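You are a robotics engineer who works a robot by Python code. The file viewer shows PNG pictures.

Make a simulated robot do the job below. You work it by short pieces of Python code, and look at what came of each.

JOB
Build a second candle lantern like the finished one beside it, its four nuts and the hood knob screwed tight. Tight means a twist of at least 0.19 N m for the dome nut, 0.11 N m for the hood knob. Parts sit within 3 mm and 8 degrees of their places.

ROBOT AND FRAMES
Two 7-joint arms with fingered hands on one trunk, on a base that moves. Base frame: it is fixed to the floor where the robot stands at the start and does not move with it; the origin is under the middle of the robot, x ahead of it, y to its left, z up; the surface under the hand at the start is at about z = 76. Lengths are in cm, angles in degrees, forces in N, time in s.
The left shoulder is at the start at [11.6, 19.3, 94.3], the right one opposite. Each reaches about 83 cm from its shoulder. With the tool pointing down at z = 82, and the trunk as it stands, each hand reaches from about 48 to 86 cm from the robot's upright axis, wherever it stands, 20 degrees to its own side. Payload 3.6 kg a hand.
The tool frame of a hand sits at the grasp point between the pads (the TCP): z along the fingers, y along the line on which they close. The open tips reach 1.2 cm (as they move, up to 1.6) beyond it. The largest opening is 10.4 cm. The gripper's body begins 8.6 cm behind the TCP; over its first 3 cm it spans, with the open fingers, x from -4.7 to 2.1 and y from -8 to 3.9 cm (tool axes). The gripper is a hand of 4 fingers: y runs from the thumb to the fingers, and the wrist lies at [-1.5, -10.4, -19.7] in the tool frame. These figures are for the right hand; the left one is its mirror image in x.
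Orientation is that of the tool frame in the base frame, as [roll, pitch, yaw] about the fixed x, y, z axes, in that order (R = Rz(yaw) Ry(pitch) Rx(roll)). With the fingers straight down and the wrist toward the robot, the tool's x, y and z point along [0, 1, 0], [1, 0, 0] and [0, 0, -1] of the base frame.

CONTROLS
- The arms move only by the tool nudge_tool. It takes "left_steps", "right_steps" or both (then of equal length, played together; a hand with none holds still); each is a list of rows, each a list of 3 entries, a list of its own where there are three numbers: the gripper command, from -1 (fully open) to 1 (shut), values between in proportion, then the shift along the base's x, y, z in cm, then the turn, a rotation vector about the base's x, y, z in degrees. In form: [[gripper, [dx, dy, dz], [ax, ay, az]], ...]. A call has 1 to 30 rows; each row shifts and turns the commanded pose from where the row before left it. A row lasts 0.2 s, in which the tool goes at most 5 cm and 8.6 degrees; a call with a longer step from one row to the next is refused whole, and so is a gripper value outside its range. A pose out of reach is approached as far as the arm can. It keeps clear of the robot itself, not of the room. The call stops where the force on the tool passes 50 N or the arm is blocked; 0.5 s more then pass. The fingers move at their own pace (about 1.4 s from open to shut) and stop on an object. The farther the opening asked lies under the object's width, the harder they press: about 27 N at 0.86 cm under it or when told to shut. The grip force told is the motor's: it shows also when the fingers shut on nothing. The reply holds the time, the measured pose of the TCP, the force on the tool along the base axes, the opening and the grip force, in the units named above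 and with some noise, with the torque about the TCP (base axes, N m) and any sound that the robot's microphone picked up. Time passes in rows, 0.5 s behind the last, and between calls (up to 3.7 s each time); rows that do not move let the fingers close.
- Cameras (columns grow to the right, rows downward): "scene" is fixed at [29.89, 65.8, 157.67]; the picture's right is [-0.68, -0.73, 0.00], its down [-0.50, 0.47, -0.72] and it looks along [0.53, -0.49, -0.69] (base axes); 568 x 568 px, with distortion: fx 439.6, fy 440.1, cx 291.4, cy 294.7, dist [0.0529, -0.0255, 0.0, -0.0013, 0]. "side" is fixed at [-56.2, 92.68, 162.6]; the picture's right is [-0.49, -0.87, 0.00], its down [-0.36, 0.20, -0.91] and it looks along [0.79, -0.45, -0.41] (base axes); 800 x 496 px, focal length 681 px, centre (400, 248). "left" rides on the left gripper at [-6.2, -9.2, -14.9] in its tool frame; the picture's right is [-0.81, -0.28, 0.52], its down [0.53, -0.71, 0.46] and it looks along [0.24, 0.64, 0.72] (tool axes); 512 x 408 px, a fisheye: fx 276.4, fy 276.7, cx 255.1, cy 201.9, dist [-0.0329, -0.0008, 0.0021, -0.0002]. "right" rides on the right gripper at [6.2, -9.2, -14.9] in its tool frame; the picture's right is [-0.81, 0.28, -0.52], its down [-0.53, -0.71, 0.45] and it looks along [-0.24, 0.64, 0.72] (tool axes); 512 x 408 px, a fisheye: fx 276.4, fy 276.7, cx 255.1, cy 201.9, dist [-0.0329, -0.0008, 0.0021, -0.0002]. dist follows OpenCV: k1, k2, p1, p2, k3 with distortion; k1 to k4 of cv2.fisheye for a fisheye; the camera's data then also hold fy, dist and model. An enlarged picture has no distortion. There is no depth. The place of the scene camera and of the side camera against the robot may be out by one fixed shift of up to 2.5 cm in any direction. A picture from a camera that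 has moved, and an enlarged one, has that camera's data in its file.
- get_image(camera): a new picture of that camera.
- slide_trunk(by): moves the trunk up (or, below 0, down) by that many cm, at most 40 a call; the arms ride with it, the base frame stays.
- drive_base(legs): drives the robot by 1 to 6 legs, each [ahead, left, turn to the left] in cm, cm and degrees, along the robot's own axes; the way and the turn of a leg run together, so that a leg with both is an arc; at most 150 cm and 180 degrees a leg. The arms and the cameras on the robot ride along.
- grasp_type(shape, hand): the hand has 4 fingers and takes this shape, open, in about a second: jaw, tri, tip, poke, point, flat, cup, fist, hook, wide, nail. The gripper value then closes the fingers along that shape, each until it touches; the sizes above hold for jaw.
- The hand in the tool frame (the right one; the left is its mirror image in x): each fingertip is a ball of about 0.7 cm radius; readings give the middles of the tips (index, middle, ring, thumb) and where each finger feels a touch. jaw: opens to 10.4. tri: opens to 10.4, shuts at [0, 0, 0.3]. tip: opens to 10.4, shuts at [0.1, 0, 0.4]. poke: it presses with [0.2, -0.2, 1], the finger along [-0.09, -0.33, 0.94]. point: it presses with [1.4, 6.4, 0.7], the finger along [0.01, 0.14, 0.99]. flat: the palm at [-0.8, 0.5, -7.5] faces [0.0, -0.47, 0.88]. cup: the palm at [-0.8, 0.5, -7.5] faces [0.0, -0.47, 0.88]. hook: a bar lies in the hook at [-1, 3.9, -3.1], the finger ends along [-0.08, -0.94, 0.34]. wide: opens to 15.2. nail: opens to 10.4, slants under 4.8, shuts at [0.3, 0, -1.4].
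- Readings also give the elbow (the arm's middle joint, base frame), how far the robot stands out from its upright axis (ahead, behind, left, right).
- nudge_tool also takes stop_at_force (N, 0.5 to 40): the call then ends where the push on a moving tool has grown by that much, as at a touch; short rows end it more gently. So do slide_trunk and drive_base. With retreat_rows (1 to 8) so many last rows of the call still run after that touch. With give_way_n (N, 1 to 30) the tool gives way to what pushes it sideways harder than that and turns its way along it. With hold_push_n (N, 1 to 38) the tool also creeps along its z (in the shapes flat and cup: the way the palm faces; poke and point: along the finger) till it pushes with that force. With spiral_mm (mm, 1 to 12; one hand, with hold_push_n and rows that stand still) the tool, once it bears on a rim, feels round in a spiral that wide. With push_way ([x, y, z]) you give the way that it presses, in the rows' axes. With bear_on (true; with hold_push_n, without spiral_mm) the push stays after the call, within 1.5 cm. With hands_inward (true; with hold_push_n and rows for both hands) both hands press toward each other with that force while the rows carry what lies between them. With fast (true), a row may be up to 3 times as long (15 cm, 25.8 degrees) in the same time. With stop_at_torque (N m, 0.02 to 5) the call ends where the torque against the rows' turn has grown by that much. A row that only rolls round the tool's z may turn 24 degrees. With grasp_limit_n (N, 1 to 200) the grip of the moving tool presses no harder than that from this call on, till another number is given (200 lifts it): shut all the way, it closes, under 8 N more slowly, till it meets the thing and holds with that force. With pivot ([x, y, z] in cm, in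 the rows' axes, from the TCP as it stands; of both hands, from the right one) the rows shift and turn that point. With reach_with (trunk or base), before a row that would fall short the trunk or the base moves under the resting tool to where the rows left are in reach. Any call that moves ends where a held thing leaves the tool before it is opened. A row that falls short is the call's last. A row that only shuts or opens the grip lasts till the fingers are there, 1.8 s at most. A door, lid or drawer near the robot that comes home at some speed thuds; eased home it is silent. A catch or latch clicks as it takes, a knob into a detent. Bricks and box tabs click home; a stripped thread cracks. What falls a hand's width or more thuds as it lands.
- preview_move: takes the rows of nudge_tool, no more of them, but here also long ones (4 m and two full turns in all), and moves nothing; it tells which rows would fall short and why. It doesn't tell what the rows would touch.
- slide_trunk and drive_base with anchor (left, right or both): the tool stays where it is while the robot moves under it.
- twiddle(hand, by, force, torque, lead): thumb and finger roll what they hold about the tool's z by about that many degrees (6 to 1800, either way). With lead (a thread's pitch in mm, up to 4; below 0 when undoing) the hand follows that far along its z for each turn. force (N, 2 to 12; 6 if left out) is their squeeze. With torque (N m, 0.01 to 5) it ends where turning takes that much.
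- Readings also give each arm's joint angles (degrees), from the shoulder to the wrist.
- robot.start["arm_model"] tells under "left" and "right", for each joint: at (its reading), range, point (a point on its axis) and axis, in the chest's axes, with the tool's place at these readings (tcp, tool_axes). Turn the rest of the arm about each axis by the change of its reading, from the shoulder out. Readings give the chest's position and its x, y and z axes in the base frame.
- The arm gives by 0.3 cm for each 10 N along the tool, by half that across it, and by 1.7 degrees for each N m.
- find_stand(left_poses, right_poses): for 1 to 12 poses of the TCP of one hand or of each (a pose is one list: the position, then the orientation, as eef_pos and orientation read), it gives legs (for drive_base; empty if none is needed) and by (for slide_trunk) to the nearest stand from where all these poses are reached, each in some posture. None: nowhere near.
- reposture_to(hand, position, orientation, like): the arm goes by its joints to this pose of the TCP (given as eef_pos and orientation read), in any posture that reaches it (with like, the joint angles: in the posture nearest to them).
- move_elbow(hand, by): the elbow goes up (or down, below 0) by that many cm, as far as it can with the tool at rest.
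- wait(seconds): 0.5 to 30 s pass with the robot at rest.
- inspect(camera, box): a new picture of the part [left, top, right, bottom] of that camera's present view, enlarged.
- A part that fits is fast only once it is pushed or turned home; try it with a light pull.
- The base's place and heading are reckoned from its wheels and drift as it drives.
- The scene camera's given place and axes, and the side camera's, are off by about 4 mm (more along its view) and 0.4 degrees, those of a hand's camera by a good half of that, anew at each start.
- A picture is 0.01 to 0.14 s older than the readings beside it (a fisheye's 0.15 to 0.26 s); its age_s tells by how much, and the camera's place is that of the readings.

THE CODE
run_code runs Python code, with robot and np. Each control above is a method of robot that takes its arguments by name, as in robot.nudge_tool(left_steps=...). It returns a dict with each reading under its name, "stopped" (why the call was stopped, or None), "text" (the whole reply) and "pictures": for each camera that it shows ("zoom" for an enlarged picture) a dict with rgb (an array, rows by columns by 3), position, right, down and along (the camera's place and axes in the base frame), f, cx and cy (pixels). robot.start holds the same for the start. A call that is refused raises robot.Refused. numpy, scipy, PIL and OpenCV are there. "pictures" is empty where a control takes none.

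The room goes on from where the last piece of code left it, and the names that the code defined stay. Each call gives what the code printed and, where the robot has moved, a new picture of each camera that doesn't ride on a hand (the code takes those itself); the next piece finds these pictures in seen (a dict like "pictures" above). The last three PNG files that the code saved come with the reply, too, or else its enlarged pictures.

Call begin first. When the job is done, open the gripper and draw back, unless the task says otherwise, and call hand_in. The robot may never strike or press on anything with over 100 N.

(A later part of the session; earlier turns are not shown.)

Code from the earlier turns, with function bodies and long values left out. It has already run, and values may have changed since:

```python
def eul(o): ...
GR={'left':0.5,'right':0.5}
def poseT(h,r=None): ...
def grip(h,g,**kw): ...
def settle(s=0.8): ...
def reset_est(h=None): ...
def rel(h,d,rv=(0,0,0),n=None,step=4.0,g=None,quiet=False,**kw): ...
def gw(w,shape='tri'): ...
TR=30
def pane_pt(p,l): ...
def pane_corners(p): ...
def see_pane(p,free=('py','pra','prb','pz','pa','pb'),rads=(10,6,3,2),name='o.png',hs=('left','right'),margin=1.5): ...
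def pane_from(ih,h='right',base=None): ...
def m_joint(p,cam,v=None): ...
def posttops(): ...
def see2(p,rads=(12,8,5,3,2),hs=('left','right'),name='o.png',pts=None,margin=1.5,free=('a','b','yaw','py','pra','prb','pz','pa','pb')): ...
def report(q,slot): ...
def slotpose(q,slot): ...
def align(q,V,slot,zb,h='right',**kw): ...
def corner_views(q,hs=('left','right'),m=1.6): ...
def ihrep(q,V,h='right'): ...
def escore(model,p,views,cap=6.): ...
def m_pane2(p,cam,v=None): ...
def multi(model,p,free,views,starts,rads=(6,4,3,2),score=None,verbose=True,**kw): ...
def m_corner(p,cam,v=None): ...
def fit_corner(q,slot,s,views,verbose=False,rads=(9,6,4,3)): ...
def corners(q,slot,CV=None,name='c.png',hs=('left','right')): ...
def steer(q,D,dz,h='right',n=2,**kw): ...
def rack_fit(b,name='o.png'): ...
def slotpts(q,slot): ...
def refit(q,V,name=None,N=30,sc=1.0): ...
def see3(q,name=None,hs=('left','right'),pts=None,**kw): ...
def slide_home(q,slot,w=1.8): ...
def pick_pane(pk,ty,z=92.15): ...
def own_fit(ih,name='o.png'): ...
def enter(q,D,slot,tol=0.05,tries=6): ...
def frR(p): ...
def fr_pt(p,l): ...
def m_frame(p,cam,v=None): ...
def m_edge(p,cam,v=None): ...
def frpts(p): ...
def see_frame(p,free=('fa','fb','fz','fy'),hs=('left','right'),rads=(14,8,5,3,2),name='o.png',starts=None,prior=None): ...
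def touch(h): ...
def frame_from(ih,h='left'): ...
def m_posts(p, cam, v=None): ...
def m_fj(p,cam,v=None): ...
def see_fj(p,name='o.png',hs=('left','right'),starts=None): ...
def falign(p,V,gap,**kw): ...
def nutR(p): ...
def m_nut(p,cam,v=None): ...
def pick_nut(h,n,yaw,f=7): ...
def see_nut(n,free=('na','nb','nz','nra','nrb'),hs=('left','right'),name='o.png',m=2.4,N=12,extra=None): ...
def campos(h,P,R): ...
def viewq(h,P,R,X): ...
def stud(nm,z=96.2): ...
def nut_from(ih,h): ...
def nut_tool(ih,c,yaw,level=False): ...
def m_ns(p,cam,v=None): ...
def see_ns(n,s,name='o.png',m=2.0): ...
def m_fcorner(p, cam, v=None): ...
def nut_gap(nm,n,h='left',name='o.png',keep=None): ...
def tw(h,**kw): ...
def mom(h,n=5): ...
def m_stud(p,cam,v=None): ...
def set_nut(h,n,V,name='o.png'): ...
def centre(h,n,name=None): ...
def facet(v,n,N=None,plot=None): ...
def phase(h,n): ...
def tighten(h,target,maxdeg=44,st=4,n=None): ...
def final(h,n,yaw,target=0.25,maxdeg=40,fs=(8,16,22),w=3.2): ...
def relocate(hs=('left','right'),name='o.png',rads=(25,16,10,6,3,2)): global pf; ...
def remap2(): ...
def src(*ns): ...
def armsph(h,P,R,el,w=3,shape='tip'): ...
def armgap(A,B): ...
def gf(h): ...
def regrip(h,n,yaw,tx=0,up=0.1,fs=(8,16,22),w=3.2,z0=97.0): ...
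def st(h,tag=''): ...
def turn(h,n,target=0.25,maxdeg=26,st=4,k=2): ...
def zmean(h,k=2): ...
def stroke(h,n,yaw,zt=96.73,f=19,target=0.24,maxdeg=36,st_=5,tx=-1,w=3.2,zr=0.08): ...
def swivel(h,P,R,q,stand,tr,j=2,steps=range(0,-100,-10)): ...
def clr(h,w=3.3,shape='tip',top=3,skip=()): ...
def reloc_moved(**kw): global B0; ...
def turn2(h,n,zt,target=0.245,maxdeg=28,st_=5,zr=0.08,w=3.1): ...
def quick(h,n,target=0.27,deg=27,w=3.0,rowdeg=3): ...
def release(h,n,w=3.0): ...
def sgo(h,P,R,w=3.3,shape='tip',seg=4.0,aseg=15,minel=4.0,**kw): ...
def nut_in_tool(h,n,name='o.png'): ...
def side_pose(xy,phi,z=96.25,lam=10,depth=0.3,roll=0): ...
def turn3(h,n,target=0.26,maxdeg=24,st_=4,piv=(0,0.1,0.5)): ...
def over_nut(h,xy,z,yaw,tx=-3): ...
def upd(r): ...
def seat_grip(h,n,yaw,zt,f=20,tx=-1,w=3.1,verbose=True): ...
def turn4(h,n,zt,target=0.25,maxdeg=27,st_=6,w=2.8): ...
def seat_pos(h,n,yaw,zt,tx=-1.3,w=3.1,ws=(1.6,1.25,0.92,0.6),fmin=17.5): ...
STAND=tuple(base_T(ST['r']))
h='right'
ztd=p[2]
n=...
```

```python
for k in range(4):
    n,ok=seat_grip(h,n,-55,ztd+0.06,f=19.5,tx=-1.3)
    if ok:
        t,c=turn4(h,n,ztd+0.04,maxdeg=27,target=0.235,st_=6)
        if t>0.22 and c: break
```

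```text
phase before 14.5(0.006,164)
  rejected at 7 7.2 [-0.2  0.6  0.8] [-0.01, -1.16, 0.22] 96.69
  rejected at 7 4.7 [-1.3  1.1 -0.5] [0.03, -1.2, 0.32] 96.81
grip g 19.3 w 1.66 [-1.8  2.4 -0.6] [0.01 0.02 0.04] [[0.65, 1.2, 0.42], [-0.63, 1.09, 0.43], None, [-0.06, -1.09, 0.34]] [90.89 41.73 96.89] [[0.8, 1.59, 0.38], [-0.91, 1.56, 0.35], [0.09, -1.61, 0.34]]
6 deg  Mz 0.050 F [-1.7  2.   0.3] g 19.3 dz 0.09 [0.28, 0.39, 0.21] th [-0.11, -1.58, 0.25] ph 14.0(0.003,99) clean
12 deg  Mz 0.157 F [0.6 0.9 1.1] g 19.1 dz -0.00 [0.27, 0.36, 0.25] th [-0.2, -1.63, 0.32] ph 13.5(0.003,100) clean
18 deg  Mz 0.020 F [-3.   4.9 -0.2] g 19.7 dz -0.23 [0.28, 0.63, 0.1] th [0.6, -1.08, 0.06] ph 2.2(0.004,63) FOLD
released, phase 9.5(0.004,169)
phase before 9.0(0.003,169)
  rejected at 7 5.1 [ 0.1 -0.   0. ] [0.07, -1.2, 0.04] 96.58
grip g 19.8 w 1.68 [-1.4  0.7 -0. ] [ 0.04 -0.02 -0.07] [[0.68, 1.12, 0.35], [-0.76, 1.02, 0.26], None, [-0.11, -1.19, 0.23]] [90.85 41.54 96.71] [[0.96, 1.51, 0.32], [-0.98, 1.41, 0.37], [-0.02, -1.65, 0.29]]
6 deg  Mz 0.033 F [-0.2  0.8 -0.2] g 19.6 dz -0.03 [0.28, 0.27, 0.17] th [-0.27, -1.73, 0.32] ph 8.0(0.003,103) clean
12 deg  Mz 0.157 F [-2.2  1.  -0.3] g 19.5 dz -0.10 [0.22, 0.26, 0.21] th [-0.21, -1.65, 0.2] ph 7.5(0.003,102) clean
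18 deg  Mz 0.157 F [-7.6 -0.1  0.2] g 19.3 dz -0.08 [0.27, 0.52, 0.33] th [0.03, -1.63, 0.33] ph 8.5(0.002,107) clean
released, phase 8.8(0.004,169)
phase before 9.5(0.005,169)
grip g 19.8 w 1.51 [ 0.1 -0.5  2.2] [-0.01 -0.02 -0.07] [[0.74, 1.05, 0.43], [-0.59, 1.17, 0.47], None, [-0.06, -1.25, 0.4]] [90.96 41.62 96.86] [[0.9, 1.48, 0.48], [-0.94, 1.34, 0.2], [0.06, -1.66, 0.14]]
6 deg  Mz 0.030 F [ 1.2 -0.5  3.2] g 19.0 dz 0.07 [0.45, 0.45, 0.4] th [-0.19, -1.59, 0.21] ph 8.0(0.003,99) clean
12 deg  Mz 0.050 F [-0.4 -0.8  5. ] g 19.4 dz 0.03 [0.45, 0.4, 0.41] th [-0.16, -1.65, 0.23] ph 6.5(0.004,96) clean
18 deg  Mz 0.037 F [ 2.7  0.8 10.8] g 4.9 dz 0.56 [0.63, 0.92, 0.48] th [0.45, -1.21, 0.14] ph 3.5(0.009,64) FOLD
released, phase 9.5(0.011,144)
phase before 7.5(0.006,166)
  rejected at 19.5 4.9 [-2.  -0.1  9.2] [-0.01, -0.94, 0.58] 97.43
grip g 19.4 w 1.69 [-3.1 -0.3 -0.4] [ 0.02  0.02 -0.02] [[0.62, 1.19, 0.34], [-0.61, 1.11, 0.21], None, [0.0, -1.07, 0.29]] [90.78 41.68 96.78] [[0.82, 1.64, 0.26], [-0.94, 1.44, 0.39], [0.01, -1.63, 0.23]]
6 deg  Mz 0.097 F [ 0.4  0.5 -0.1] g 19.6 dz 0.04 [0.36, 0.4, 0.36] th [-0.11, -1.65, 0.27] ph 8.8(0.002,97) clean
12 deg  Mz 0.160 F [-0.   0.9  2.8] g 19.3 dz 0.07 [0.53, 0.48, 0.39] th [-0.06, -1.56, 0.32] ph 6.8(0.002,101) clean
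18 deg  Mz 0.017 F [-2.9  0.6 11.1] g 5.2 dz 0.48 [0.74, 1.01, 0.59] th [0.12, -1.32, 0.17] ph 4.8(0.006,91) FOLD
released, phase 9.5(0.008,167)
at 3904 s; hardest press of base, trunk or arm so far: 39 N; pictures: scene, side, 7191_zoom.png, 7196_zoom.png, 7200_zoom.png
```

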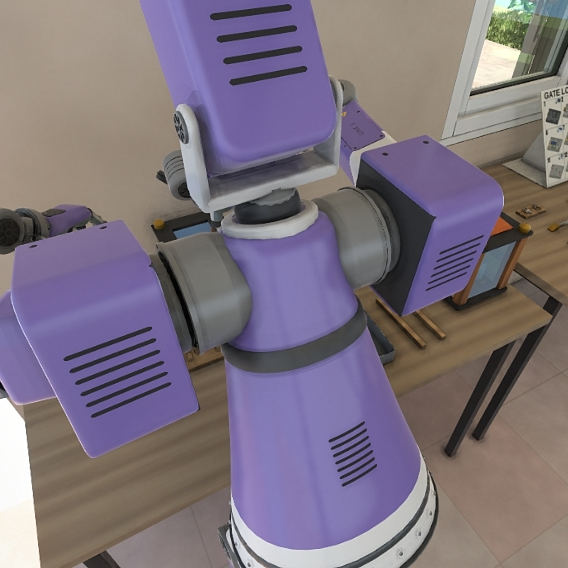

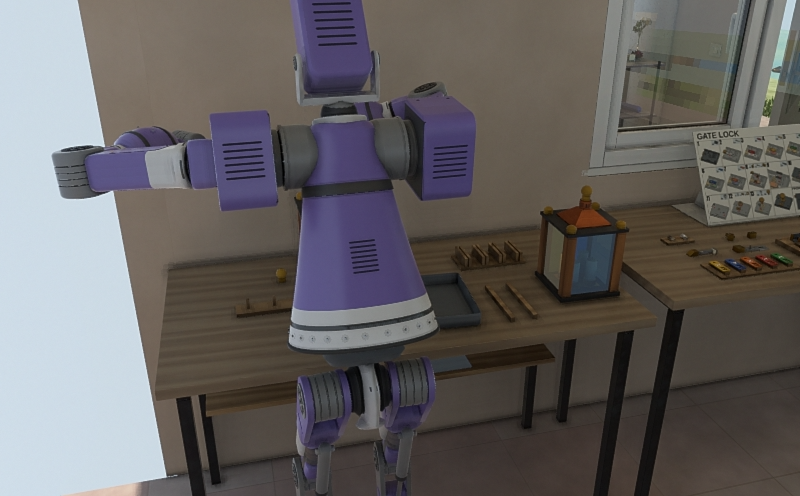

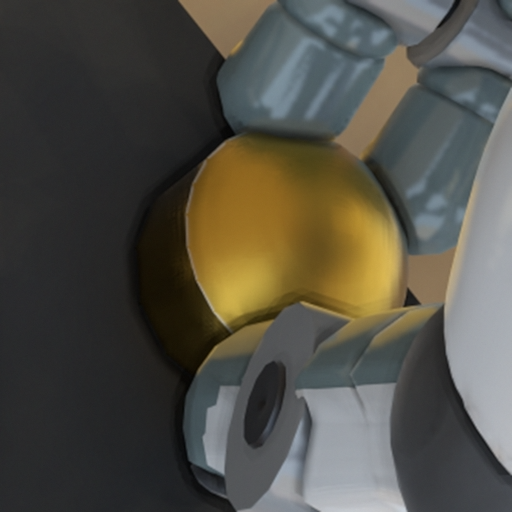

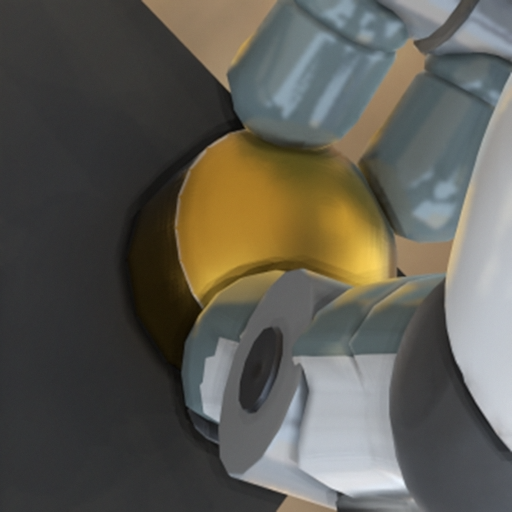

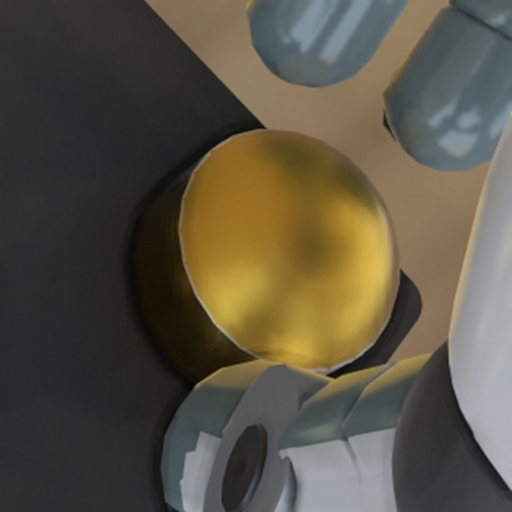

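```python
import inspect as _i
print(STAND,TR,GR)
st('right','r'); st('left','l')
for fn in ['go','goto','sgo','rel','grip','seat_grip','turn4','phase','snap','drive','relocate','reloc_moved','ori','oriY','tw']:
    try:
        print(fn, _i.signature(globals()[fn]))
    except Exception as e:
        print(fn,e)
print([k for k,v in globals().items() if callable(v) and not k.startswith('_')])
```

```text
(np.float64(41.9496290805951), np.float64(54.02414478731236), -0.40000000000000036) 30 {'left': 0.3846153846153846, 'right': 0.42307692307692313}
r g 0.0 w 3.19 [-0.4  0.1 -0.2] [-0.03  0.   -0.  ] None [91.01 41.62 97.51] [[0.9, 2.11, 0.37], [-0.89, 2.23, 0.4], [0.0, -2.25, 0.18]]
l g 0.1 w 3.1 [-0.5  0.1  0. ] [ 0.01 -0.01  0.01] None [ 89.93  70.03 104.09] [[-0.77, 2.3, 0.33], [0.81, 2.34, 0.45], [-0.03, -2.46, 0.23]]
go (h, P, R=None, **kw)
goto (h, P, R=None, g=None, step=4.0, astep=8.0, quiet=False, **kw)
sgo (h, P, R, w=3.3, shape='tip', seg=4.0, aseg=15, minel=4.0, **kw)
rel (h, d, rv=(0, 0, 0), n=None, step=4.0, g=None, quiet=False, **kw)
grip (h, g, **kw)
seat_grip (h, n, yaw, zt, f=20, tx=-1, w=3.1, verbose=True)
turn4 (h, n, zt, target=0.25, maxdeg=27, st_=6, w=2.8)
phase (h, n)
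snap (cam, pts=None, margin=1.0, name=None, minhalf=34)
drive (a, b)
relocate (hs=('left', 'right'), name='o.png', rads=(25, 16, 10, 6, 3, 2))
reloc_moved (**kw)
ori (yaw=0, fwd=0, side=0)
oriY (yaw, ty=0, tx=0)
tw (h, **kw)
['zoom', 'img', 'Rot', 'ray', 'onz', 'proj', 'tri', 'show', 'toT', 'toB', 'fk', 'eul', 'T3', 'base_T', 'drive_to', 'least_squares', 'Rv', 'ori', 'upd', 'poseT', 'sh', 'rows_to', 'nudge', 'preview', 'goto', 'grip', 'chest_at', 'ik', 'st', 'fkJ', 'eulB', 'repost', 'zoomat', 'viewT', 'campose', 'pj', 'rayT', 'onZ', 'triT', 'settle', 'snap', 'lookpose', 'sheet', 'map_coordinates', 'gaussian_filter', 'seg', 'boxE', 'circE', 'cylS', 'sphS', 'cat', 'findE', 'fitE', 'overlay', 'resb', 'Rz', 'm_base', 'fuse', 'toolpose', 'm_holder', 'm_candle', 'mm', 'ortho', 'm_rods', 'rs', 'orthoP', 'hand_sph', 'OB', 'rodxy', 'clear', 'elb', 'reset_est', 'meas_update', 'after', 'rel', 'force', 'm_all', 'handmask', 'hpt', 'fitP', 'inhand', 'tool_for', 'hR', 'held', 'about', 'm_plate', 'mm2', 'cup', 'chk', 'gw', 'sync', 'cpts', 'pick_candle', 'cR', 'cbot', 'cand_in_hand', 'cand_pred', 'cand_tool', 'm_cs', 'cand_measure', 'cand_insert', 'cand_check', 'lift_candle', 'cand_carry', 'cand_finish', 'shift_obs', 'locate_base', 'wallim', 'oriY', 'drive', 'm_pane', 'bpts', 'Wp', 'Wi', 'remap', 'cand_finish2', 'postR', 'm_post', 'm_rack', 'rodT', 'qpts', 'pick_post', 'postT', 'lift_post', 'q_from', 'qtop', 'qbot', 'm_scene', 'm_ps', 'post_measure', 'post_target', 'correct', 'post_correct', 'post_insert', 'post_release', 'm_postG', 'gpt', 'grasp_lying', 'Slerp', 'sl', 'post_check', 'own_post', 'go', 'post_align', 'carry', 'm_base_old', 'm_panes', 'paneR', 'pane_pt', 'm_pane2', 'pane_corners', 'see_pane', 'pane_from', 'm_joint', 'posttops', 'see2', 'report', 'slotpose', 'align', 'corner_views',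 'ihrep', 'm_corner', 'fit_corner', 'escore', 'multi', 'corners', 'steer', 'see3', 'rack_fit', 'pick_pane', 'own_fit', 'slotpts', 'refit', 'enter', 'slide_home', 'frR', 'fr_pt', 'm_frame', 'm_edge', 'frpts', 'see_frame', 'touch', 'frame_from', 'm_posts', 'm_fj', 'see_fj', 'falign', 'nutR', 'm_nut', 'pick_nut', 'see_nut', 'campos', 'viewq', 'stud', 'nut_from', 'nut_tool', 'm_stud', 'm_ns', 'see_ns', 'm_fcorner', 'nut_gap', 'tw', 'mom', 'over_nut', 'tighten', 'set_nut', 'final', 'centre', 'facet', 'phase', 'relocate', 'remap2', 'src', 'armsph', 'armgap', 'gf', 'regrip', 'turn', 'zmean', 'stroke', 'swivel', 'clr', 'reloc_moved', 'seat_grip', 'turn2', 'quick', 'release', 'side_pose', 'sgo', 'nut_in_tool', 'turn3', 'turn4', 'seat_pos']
at 3906 s; hardest press of base, trunk or arm so far: 39 N; pictures: scene, side
```

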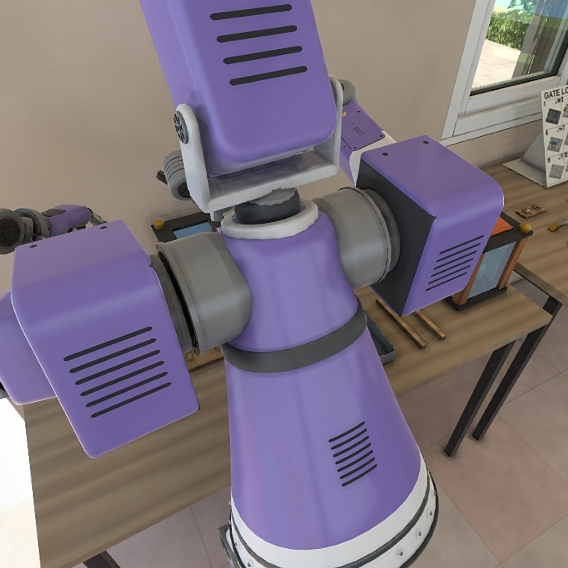

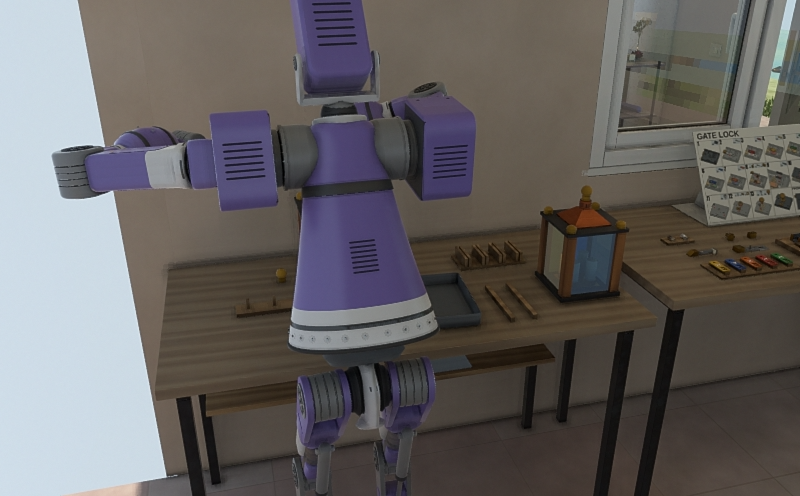

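```python
import dis
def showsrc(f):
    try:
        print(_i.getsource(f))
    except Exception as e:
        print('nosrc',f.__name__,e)
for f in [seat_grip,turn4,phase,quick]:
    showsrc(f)
print(type(src))
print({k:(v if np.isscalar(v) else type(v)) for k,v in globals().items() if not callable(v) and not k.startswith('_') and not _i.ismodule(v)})
```

```text
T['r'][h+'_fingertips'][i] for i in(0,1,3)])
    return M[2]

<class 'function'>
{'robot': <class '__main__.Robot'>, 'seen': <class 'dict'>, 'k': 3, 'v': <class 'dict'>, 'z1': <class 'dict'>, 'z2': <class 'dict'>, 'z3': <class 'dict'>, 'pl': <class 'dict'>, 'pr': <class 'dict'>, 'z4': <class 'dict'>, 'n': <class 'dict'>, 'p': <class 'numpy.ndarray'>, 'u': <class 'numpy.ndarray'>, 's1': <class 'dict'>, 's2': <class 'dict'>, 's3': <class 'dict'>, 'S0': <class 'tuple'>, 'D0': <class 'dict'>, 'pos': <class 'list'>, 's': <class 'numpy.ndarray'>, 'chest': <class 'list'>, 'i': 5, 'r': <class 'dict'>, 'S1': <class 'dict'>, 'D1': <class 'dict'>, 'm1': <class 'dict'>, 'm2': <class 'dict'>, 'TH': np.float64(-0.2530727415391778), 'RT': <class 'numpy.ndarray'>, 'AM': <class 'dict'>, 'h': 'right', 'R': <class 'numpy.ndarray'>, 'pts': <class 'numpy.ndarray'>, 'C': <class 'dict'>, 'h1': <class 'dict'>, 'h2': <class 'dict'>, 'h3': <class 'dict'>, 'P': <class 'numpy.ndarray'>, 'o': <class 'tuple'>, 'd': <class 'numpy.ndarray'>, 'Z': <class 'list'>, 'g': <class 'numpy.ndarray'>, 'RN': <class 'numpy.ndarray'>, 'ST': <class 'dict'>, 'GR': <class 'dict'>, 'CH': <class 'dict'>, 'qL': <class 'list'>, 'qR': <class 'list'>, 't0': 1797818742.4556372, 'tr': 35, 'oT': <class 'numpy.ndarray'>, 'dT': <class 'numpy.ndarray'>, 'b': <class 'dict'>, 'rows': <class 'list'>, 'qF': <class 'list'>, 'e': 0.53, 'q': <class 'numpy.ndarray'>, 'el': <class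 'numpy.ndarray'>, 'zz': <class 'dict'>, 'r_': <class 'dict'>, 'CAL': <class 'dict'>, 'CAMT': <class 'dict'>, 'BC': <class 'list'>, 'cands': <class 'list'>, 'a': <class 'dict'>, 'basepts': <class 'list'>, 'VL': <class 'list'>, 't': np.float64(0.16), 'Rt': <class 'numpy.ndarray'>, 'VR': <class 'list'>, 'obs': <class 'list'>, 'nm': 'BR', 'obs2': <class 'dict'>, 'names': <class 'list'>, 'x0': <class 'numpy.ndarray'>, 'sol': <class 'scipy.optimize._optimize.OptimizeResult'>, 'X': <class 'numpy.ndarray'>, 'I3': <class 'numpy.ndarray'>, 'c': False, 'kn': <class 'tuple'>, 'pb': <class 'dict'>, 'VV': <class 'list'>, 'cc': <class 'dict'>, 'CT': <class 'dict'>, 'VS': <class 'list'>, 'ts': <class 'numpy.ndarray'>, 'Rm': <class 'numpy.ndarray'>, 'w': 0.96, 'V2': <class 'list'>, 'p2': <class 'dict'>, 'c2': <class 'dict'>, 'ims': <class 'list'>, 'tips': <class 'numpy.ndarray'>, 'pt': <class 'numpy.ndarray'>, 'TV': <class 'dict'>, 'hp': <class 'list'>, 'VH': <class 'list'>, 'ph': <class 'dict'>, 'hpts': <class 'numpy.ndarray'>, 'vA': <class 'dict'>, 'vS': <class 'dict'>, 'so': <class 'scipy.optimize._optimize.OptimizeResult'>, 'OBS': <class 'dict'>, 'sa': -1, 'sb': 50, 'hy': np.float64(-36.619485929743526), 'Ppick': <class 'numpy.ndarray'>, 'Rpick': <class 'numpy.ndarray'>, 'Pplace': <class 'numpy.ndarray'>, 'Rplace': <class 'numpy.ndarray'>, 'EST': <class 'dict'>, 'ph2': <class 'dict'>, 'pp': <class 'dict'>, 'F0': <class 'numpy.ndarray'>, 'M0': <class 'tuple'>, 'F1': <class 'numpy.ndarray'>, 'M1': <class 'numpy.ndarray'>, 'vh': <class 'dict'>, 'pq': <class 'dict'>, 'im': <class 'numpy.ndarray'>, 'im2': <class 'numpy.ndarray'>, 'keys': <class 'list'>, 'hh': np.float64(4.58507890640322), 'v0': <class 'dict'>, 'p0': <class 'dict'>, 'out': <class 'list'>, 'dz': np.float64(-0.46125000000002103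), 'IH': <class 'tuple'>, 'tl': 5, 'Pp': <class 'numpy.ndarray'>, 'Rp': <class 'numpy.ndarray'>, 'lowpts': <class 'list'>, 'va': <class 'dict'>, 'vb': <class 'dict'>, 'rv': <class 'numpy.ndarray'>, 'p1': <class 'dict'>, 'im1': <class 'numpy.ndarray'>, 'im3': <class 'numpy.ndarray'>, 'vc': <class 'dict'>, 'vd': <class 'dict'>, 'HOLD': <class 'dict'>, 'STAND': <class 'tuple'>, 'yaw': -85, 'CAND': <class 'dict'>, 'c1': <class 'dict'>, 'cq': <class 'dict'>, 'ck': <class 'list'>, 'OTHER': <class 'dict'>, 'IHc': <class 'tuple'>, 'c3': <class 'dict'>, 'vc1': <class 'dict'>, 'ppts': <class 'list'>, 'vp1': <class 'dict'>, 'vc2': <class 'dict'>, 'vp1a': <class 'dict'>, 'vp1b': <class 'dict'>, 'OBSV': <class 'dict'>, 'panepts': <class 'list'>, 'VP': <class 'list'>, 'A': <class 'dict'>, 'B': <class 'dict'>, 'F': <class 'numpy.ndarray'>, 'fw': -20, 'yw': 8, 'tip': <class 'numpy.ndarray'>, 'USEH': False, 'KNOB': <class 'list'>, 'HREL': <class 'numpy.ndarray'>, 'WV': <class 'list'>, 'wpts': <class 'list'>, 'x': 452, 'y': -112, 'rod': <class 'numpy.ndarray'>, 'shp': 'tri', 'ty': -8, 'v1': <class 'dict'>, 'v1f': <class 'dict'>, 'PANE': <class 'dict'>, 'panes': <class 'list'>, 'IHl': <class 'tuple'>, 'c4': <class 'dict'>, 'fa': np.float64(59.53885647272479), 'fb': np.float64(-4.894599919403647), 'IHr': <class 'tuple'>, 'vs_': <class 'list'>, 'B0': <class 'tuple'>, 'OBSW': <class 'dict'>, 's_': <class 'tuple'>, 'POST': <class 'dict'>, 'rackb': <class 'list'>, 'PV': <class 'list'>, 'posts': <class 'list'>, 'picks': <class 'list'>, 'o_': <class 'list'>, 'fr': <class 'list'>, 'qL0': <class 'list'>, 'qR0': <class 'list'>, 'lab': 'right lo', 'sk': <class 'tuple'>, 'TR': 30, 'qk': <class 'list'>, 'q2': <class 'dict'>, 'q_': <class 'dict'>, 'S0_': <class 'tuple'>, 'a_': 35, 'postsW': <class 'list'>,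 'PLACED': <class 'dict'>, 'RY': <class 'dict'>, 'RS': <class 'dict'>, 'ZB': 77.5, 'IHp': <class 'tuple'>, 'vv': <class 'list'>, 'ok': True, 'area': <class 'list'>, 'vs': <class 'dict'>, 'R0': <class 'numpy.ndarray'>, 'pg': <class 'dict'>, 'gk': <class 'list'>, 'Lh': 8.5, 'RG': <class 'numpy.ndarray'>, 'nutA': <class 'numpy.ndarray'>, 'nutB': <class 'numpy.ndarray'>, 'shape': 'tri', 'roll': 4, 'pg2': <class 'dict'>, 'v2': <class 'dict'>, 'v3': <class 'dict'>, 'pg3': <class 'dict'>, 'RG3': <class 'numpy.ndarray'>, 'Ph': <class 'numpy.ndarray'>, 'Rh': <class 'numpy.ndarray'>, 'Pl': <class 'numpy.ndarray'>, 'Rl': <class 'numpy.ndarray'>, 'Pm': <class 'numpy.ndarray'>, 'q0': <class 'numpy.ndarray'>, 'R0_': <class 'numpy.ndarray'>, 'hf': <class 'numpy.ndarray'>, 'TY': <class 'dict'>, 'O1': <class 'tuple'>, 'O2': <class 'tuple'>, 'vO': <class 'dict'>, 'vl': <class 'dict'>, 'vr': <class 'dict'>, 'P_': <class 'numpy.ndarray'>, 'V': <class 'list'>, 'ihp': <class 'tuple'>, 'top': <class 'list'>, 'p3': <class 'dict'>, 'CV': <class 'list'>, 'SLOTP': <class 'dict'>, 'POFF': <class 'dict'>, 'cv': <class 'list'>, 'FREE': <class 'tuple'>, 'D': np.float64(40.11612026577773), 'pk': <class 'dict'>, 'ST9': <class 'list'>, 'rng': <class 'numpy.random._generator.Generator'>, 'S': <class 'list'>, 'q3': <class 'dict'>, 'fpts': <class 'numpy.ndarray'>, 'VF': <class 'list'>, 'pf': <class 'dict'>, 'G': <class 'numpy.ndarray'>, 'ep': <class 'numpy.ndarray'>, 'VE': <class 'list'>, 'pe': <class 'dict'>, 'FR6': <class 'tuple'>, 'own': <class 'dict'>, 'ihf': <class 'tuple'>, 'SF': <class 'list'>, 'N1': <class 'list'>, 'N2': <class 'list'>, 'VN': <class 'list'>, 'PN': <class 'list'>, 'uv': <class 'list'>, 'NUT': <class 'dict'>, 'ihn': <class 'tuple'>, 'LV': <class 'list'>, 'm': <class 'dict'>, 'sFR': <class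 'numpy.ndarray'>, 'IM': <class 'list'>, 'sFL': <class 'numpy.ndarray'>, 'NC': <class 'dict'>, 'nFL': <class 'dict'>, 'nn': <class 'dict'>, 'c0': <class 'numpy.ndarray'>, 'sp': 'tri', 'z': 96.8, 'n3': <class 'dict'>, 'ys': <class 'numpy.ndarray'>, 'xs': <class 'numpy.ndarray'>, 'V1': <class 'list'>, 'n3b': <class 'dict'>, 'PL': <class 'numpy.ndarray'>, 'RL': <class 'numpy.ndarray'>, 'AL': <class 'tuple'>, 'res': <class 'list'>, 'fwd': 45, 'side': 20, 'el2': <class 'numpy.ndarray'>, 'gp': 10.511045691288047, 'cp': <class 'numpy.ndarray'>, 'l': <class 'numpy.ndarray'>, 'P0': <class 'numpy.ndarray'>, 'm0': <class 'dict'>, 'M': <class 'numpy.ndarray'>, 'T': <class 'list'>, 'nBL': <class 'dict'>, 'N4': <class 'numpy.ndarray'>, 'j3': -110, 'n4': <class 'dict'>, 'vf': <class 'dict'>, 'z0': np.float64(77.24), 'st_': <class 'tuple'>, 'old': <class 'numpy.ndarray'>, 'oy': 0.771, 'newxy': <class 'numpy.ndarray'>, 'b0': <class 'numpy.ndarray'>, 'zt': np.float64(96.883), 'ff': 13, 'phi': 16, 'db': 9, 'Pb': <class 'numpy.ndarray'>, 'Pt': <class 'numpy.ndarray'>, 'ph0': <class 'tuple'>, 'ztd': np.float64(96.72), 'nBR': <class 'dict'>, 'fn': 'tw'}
at 3906 s; hardest press of base, trunk or arm so far: 39 N; pictures: none, as the robot has not moved
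```

```python
h='right'
rel(h,[0,0,1.2],n=2,quiet=True); settle(0.5); reset_est()
print(poseT(h)[0], eul(poseT(h)[1]) if True else '')
n,ok=seat_grip(h,n,-62,96.72,f=20)
print(ok, zmean(h), touch(h))
```

```text
[90.89 41.66 97.83] [[[ 1.   -0.    0.01]
  [ 0.    1.   -0.02]
  [-0.01  0.02  1.  ]]

 [[ 1.    0.   -0.02]
  [-0.    1.   -0.01]
  [ 0.02  0.01  1.  ]]

 [[ 1.    0.02  0.  ]
  [-0.02  1.   -0.  ]
  [-0.    0.    1.  ]]]
phase before 9.5(0.004,167)
  rejected at 7 5.3 [ 0.3 -0.3 -0.2] [0.06, -1.24, 0.15] 96.56
  rejected at 7 4.5 [-0.9  0.3 -0. ] [0.08, -1.03, 0.25] 96.71
  rejected at 7 5.4 [-0.4 -0.7  0.2] [0.03, -1.15, 0.3] 96.76
grip g 19.3 w 1.41 [-1.1 -0.3  0.1] [ 0.01  0.01 -0.02] [[0.87, 1.02, 0.35], [-0.71, 1.01, 0.24], None, [0.02, -1.18, 0.15]] [90.9  41.45 96.69] [[1.06, 1.44, 0.46], [-1.03, 1.29, 0.38], [0.0, -1.65, 0.36]]
True (array([90.9 , 41.46, 96.69]), array([-0.93,  0.02, -0.25]), array([-0.01, -0.01, -0.04])) [[0.82, 1.02, 0.32], [-0.68, 1.01, 0.26], None, [-0.04, -1.16, 0.17]]
at 3948 s; hardest press of base, trunk or arm so far: 39 N; pictures: scene, side, 7248_zoom.png, 7255_zoom.png, 7257_zoom.png
```

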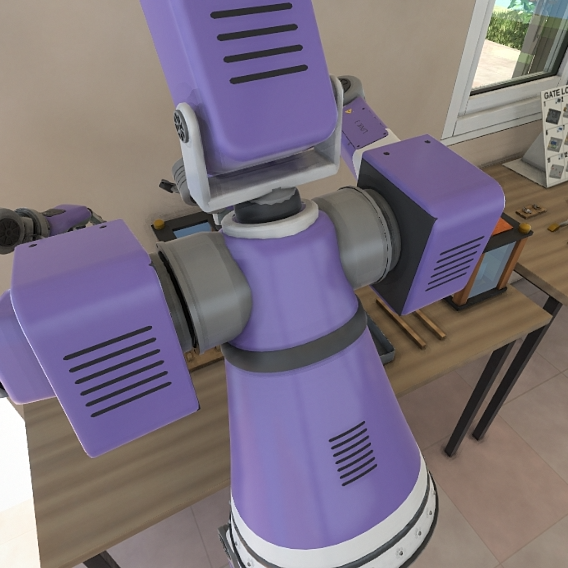

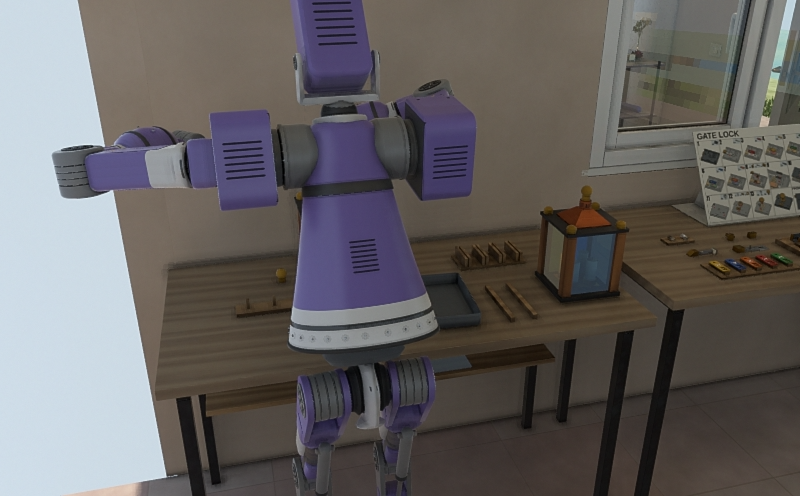

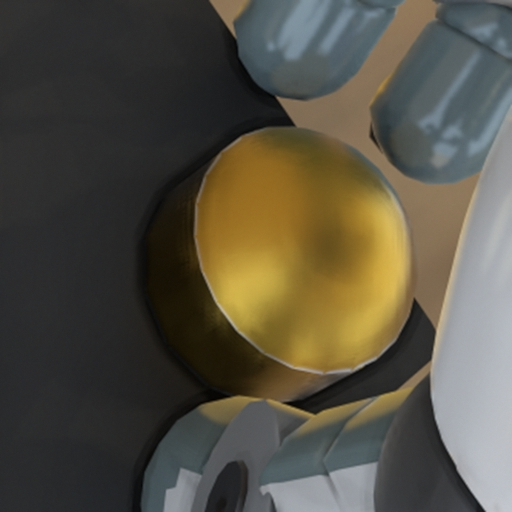

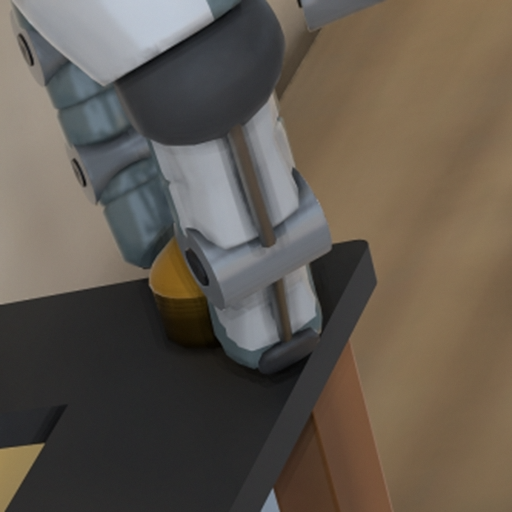

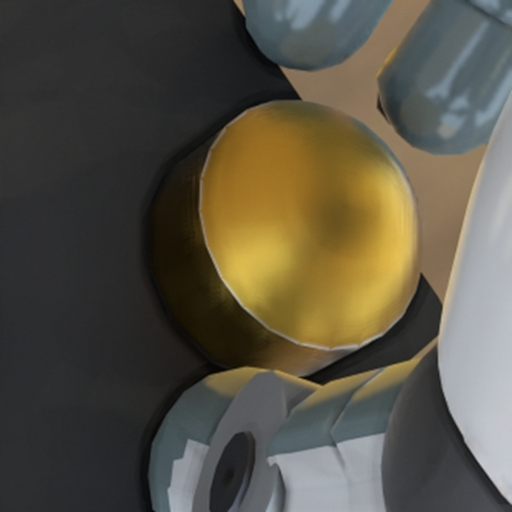

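```python
print(turn4(h,n,96.70,target=0.24,maxdeg=27,st_=5))
```

```text
5 deg  Mz 0.087 F [ 2.1 -1.3  0.2] g 19.7 dz 0.00 [0.31, 0.19, 0.16] th [-0.14, -1.73, 0.25] ph 8.8(0.003,99) clean
10 deg  Mz 0.200 F [ 2.1 -0.5  0.2] g 19.8 dz 0.02 [0.25, 0.28, 0.24] th [-0.12, -1.61, 0.2] ph 8.2(0.003,101) clean
13 deg  Mz 0.150 F [ 5.6 -0.4  0.2] g 19.9 dz -0.07 [0.32, 0.3, 0.2] th [0.42, -1.59, 0.39] ph 8.5(0.002,71) clean
18 deg  Mz 0.013 F [ 5.3  0.2 -0. ] g 19.3 dz -0.05 [0.23, 1.21, 0.14] th [0.3, -1.3, 0.21] ph 8.8(0.003,55) FOLD
released, phase 9.5(0.003,167)
(np.float64(0.19999999999999998), False)
at 3958 s; hardest press of base, trunk or arm so far: 39 N; pictures: scene, side, 7315_zoom.png, 7320_zoom.png, 7324_zoom.png
```

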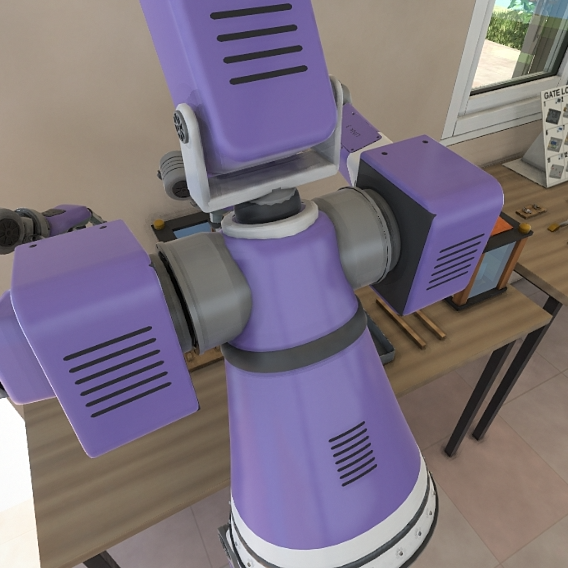

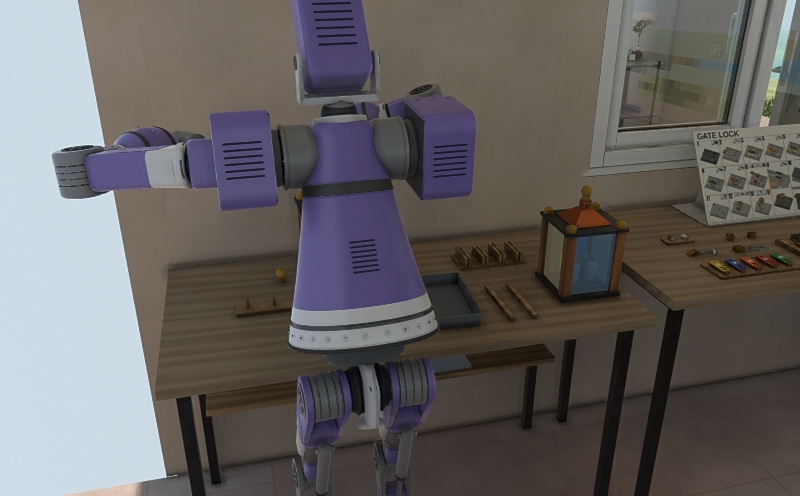

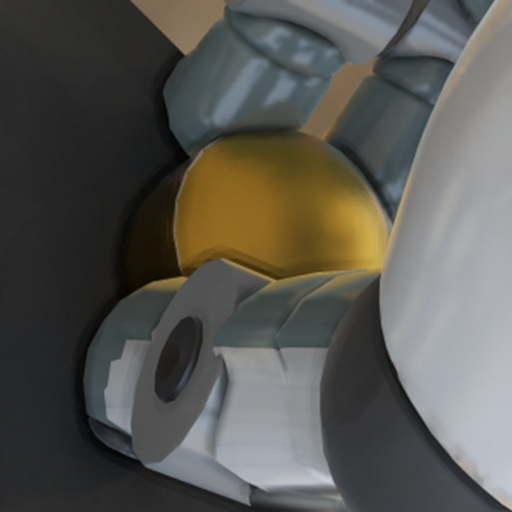

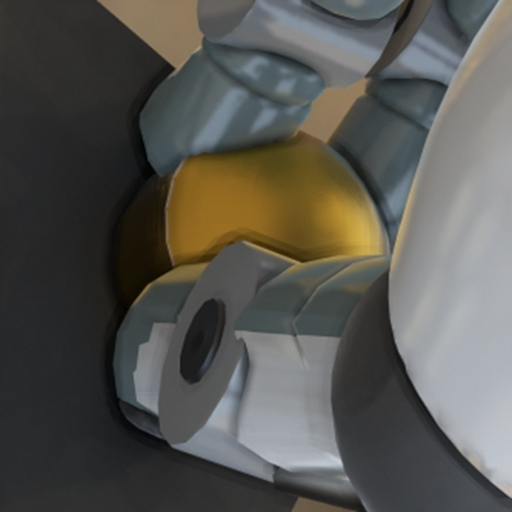

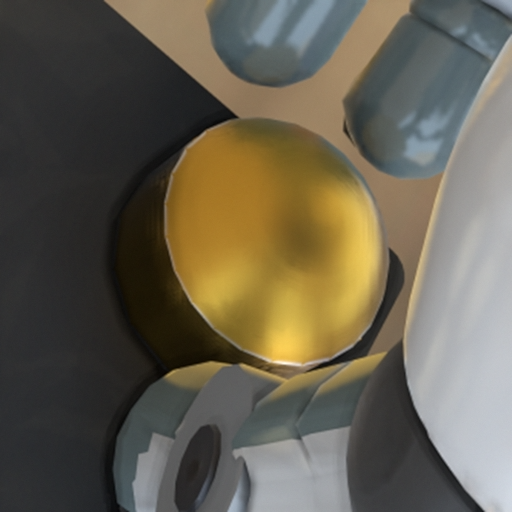

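```python
rel(h,[0,0,1.0],n=2,quiet=True); settle(0.5); reset_est()
n,ok=seat_grip(h,n,-50,96.74,f=20)
print(ok, zmean(h), touch(h))
if ok: print(turn4(h,n,96.72,target=0.24,maxdeg=24,st_=4))
```

```text
phase before 9.2(0.003,166)
  rejected at 7 4.4 [-0.4 -0.8 -0.2] [0.03, -1.22, 0.21] 96.61
  rejected at 7 5.7 [-0.3  0.3  0. ] [0.07, -1.19, 0.26] 96.85
  rejected at 7 4.7 [ 1.1 -1.4 -0.8] [-0.02, -1.24, 0.15] 96.73
  rejected, low
False (array([90.88, 41.54, 96.85]), array([-0.31, -0.18, -0.15]), array([-0.02, -0.01, -0.01])) None
at 3995 s; hardest press of base, trunk or arm so far: 39 N; pictures: scene, side, 7340_zoom.png, 7347_zoom.png, 7349_zoom.png
```

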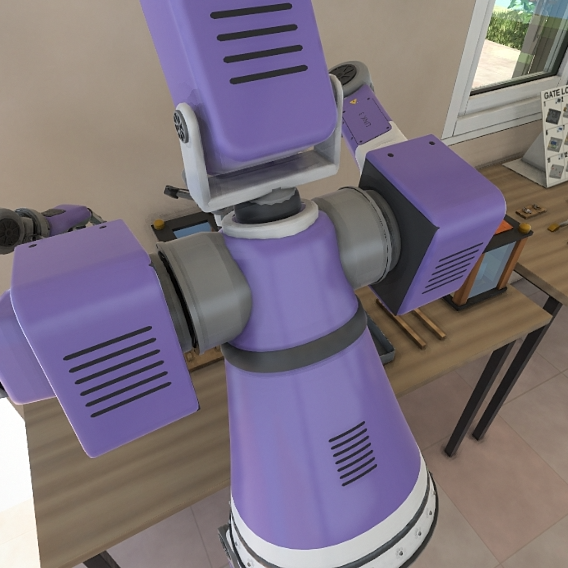

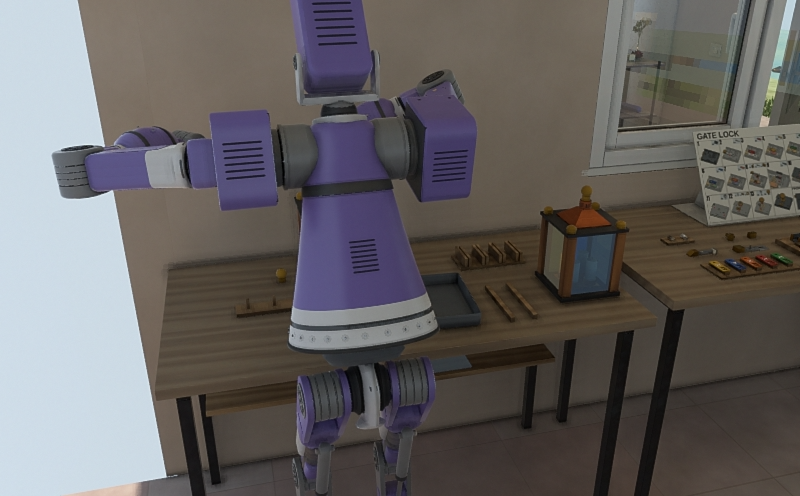

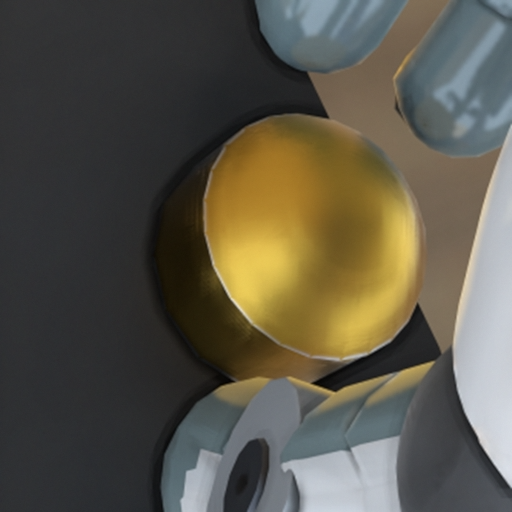

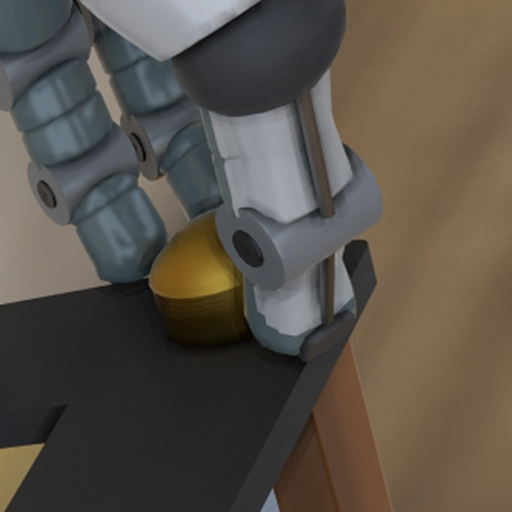

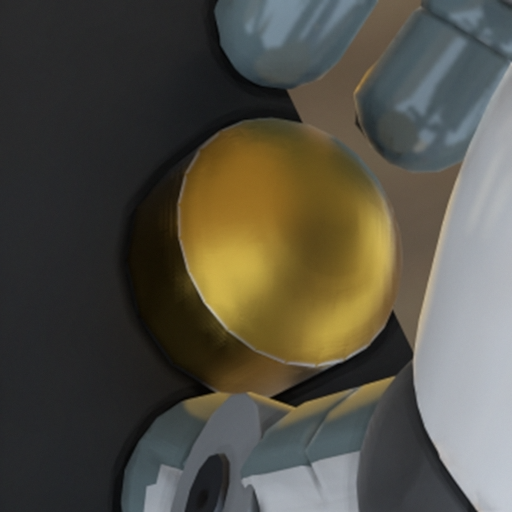

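```python
for yw in (-66,-60):
    rel(h,[0,0,1.0],n=2,quiet=True); settle(0.5); reset_est()
    n,ok=seat_grip(h,n,yw,96.72,f=20)
    print(ok, zmean(h), touch(h))
    if ok:
        b_,c_=turn4(h,n,96.71,target=0.235,maxdeg=24,st_=4); print(b_,c_)
        if b_>0.215: break
```

```text
phase before 9.0(0.003,163)
grip g 20.7 w 1.6 [-1.1 -0.9  0.8] [0.04 0.02 0.06] [[0.71, 1.24, 0.26], [-0.67, 0.98, 0.33], None, [0.11, -1.08, 0.21]] [90.89 41.65 96.68] [[0.82, 1.57, 0.49], [-0.94, 1.41, 0.45], [-0.1, -1.59, 0.16]]
True (array([90.89, 41.65, 96.68]), array([-1.86,  0.19, -0.15]), array([0.03, 0.01, 0.06])) [[0.71, 1.24, 0.18], [-0.65, 1.12, 0.26], None, [0.16, -1.06, 0.21]]
4 deg  Mz 0.153 F [ 0.9  0.  -0.5] g 20.0 dz -0.03 [0.21, 0.29, 0.19] th [-0.15, -1.68, 0.26] ph 8.8(0.003,100) clean
8 deg  Mz 0.123 F [-0.6 -0.1  0.2] g 20.1 dz -0.03 [0.2, 0.32, 0.36] th [-0.12, -1.56, 0.3] ph 8.0(0.002,99) clean
12 deg  Mz 0.133 F [0.4 0.5 0.1] g 19.9 dz -0.04 [0.33, 0.38, 0.22] th [-0.01, -1.59, 0.28] ph 9.5(0.003,95) clean
16 deg  Mz 0.197 F [ 1.6 -1.2 -0.1] g 20.2 dz -0.09 [0.32, 0.51, 0.22] th [-0.06, -1.6, 0.29] ph 9.0(0.003,98) clean
18 deg  Mz 0.187 F [ 2.5 -0.6  0.2] g 19.8 dz -0.09 [0.31, 0.53, 0.27] th [-0.18, -1.6, 0.21] ph 8.8(0.003,99) clean
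21 deg  Mz 0.227 F [ 2.9  0.3 -0.8] g 20.4 dz -0.10 [0.31, 0.43, 0.03] th [-0.14, -1.61, 0.31] ph 8.5(0.003,98) clean
23 deg  Mz -0.060 F [-1.6  1.2 -3.9] g 20.3 dz -0.14 [0.21, 1.03, 0.19] th [0.1, -1.54, 0.3] ph 7.5(0.003,87) FOLD
released, phase 9.0(0.004,166)
0.22666666666666666 False
at 4038 s; hardest press of base, trunk or arm so far: 39 N; pictures: scene, side, 7494_zoom.png, 7499_zoom.png, 7503_zoom.png
```

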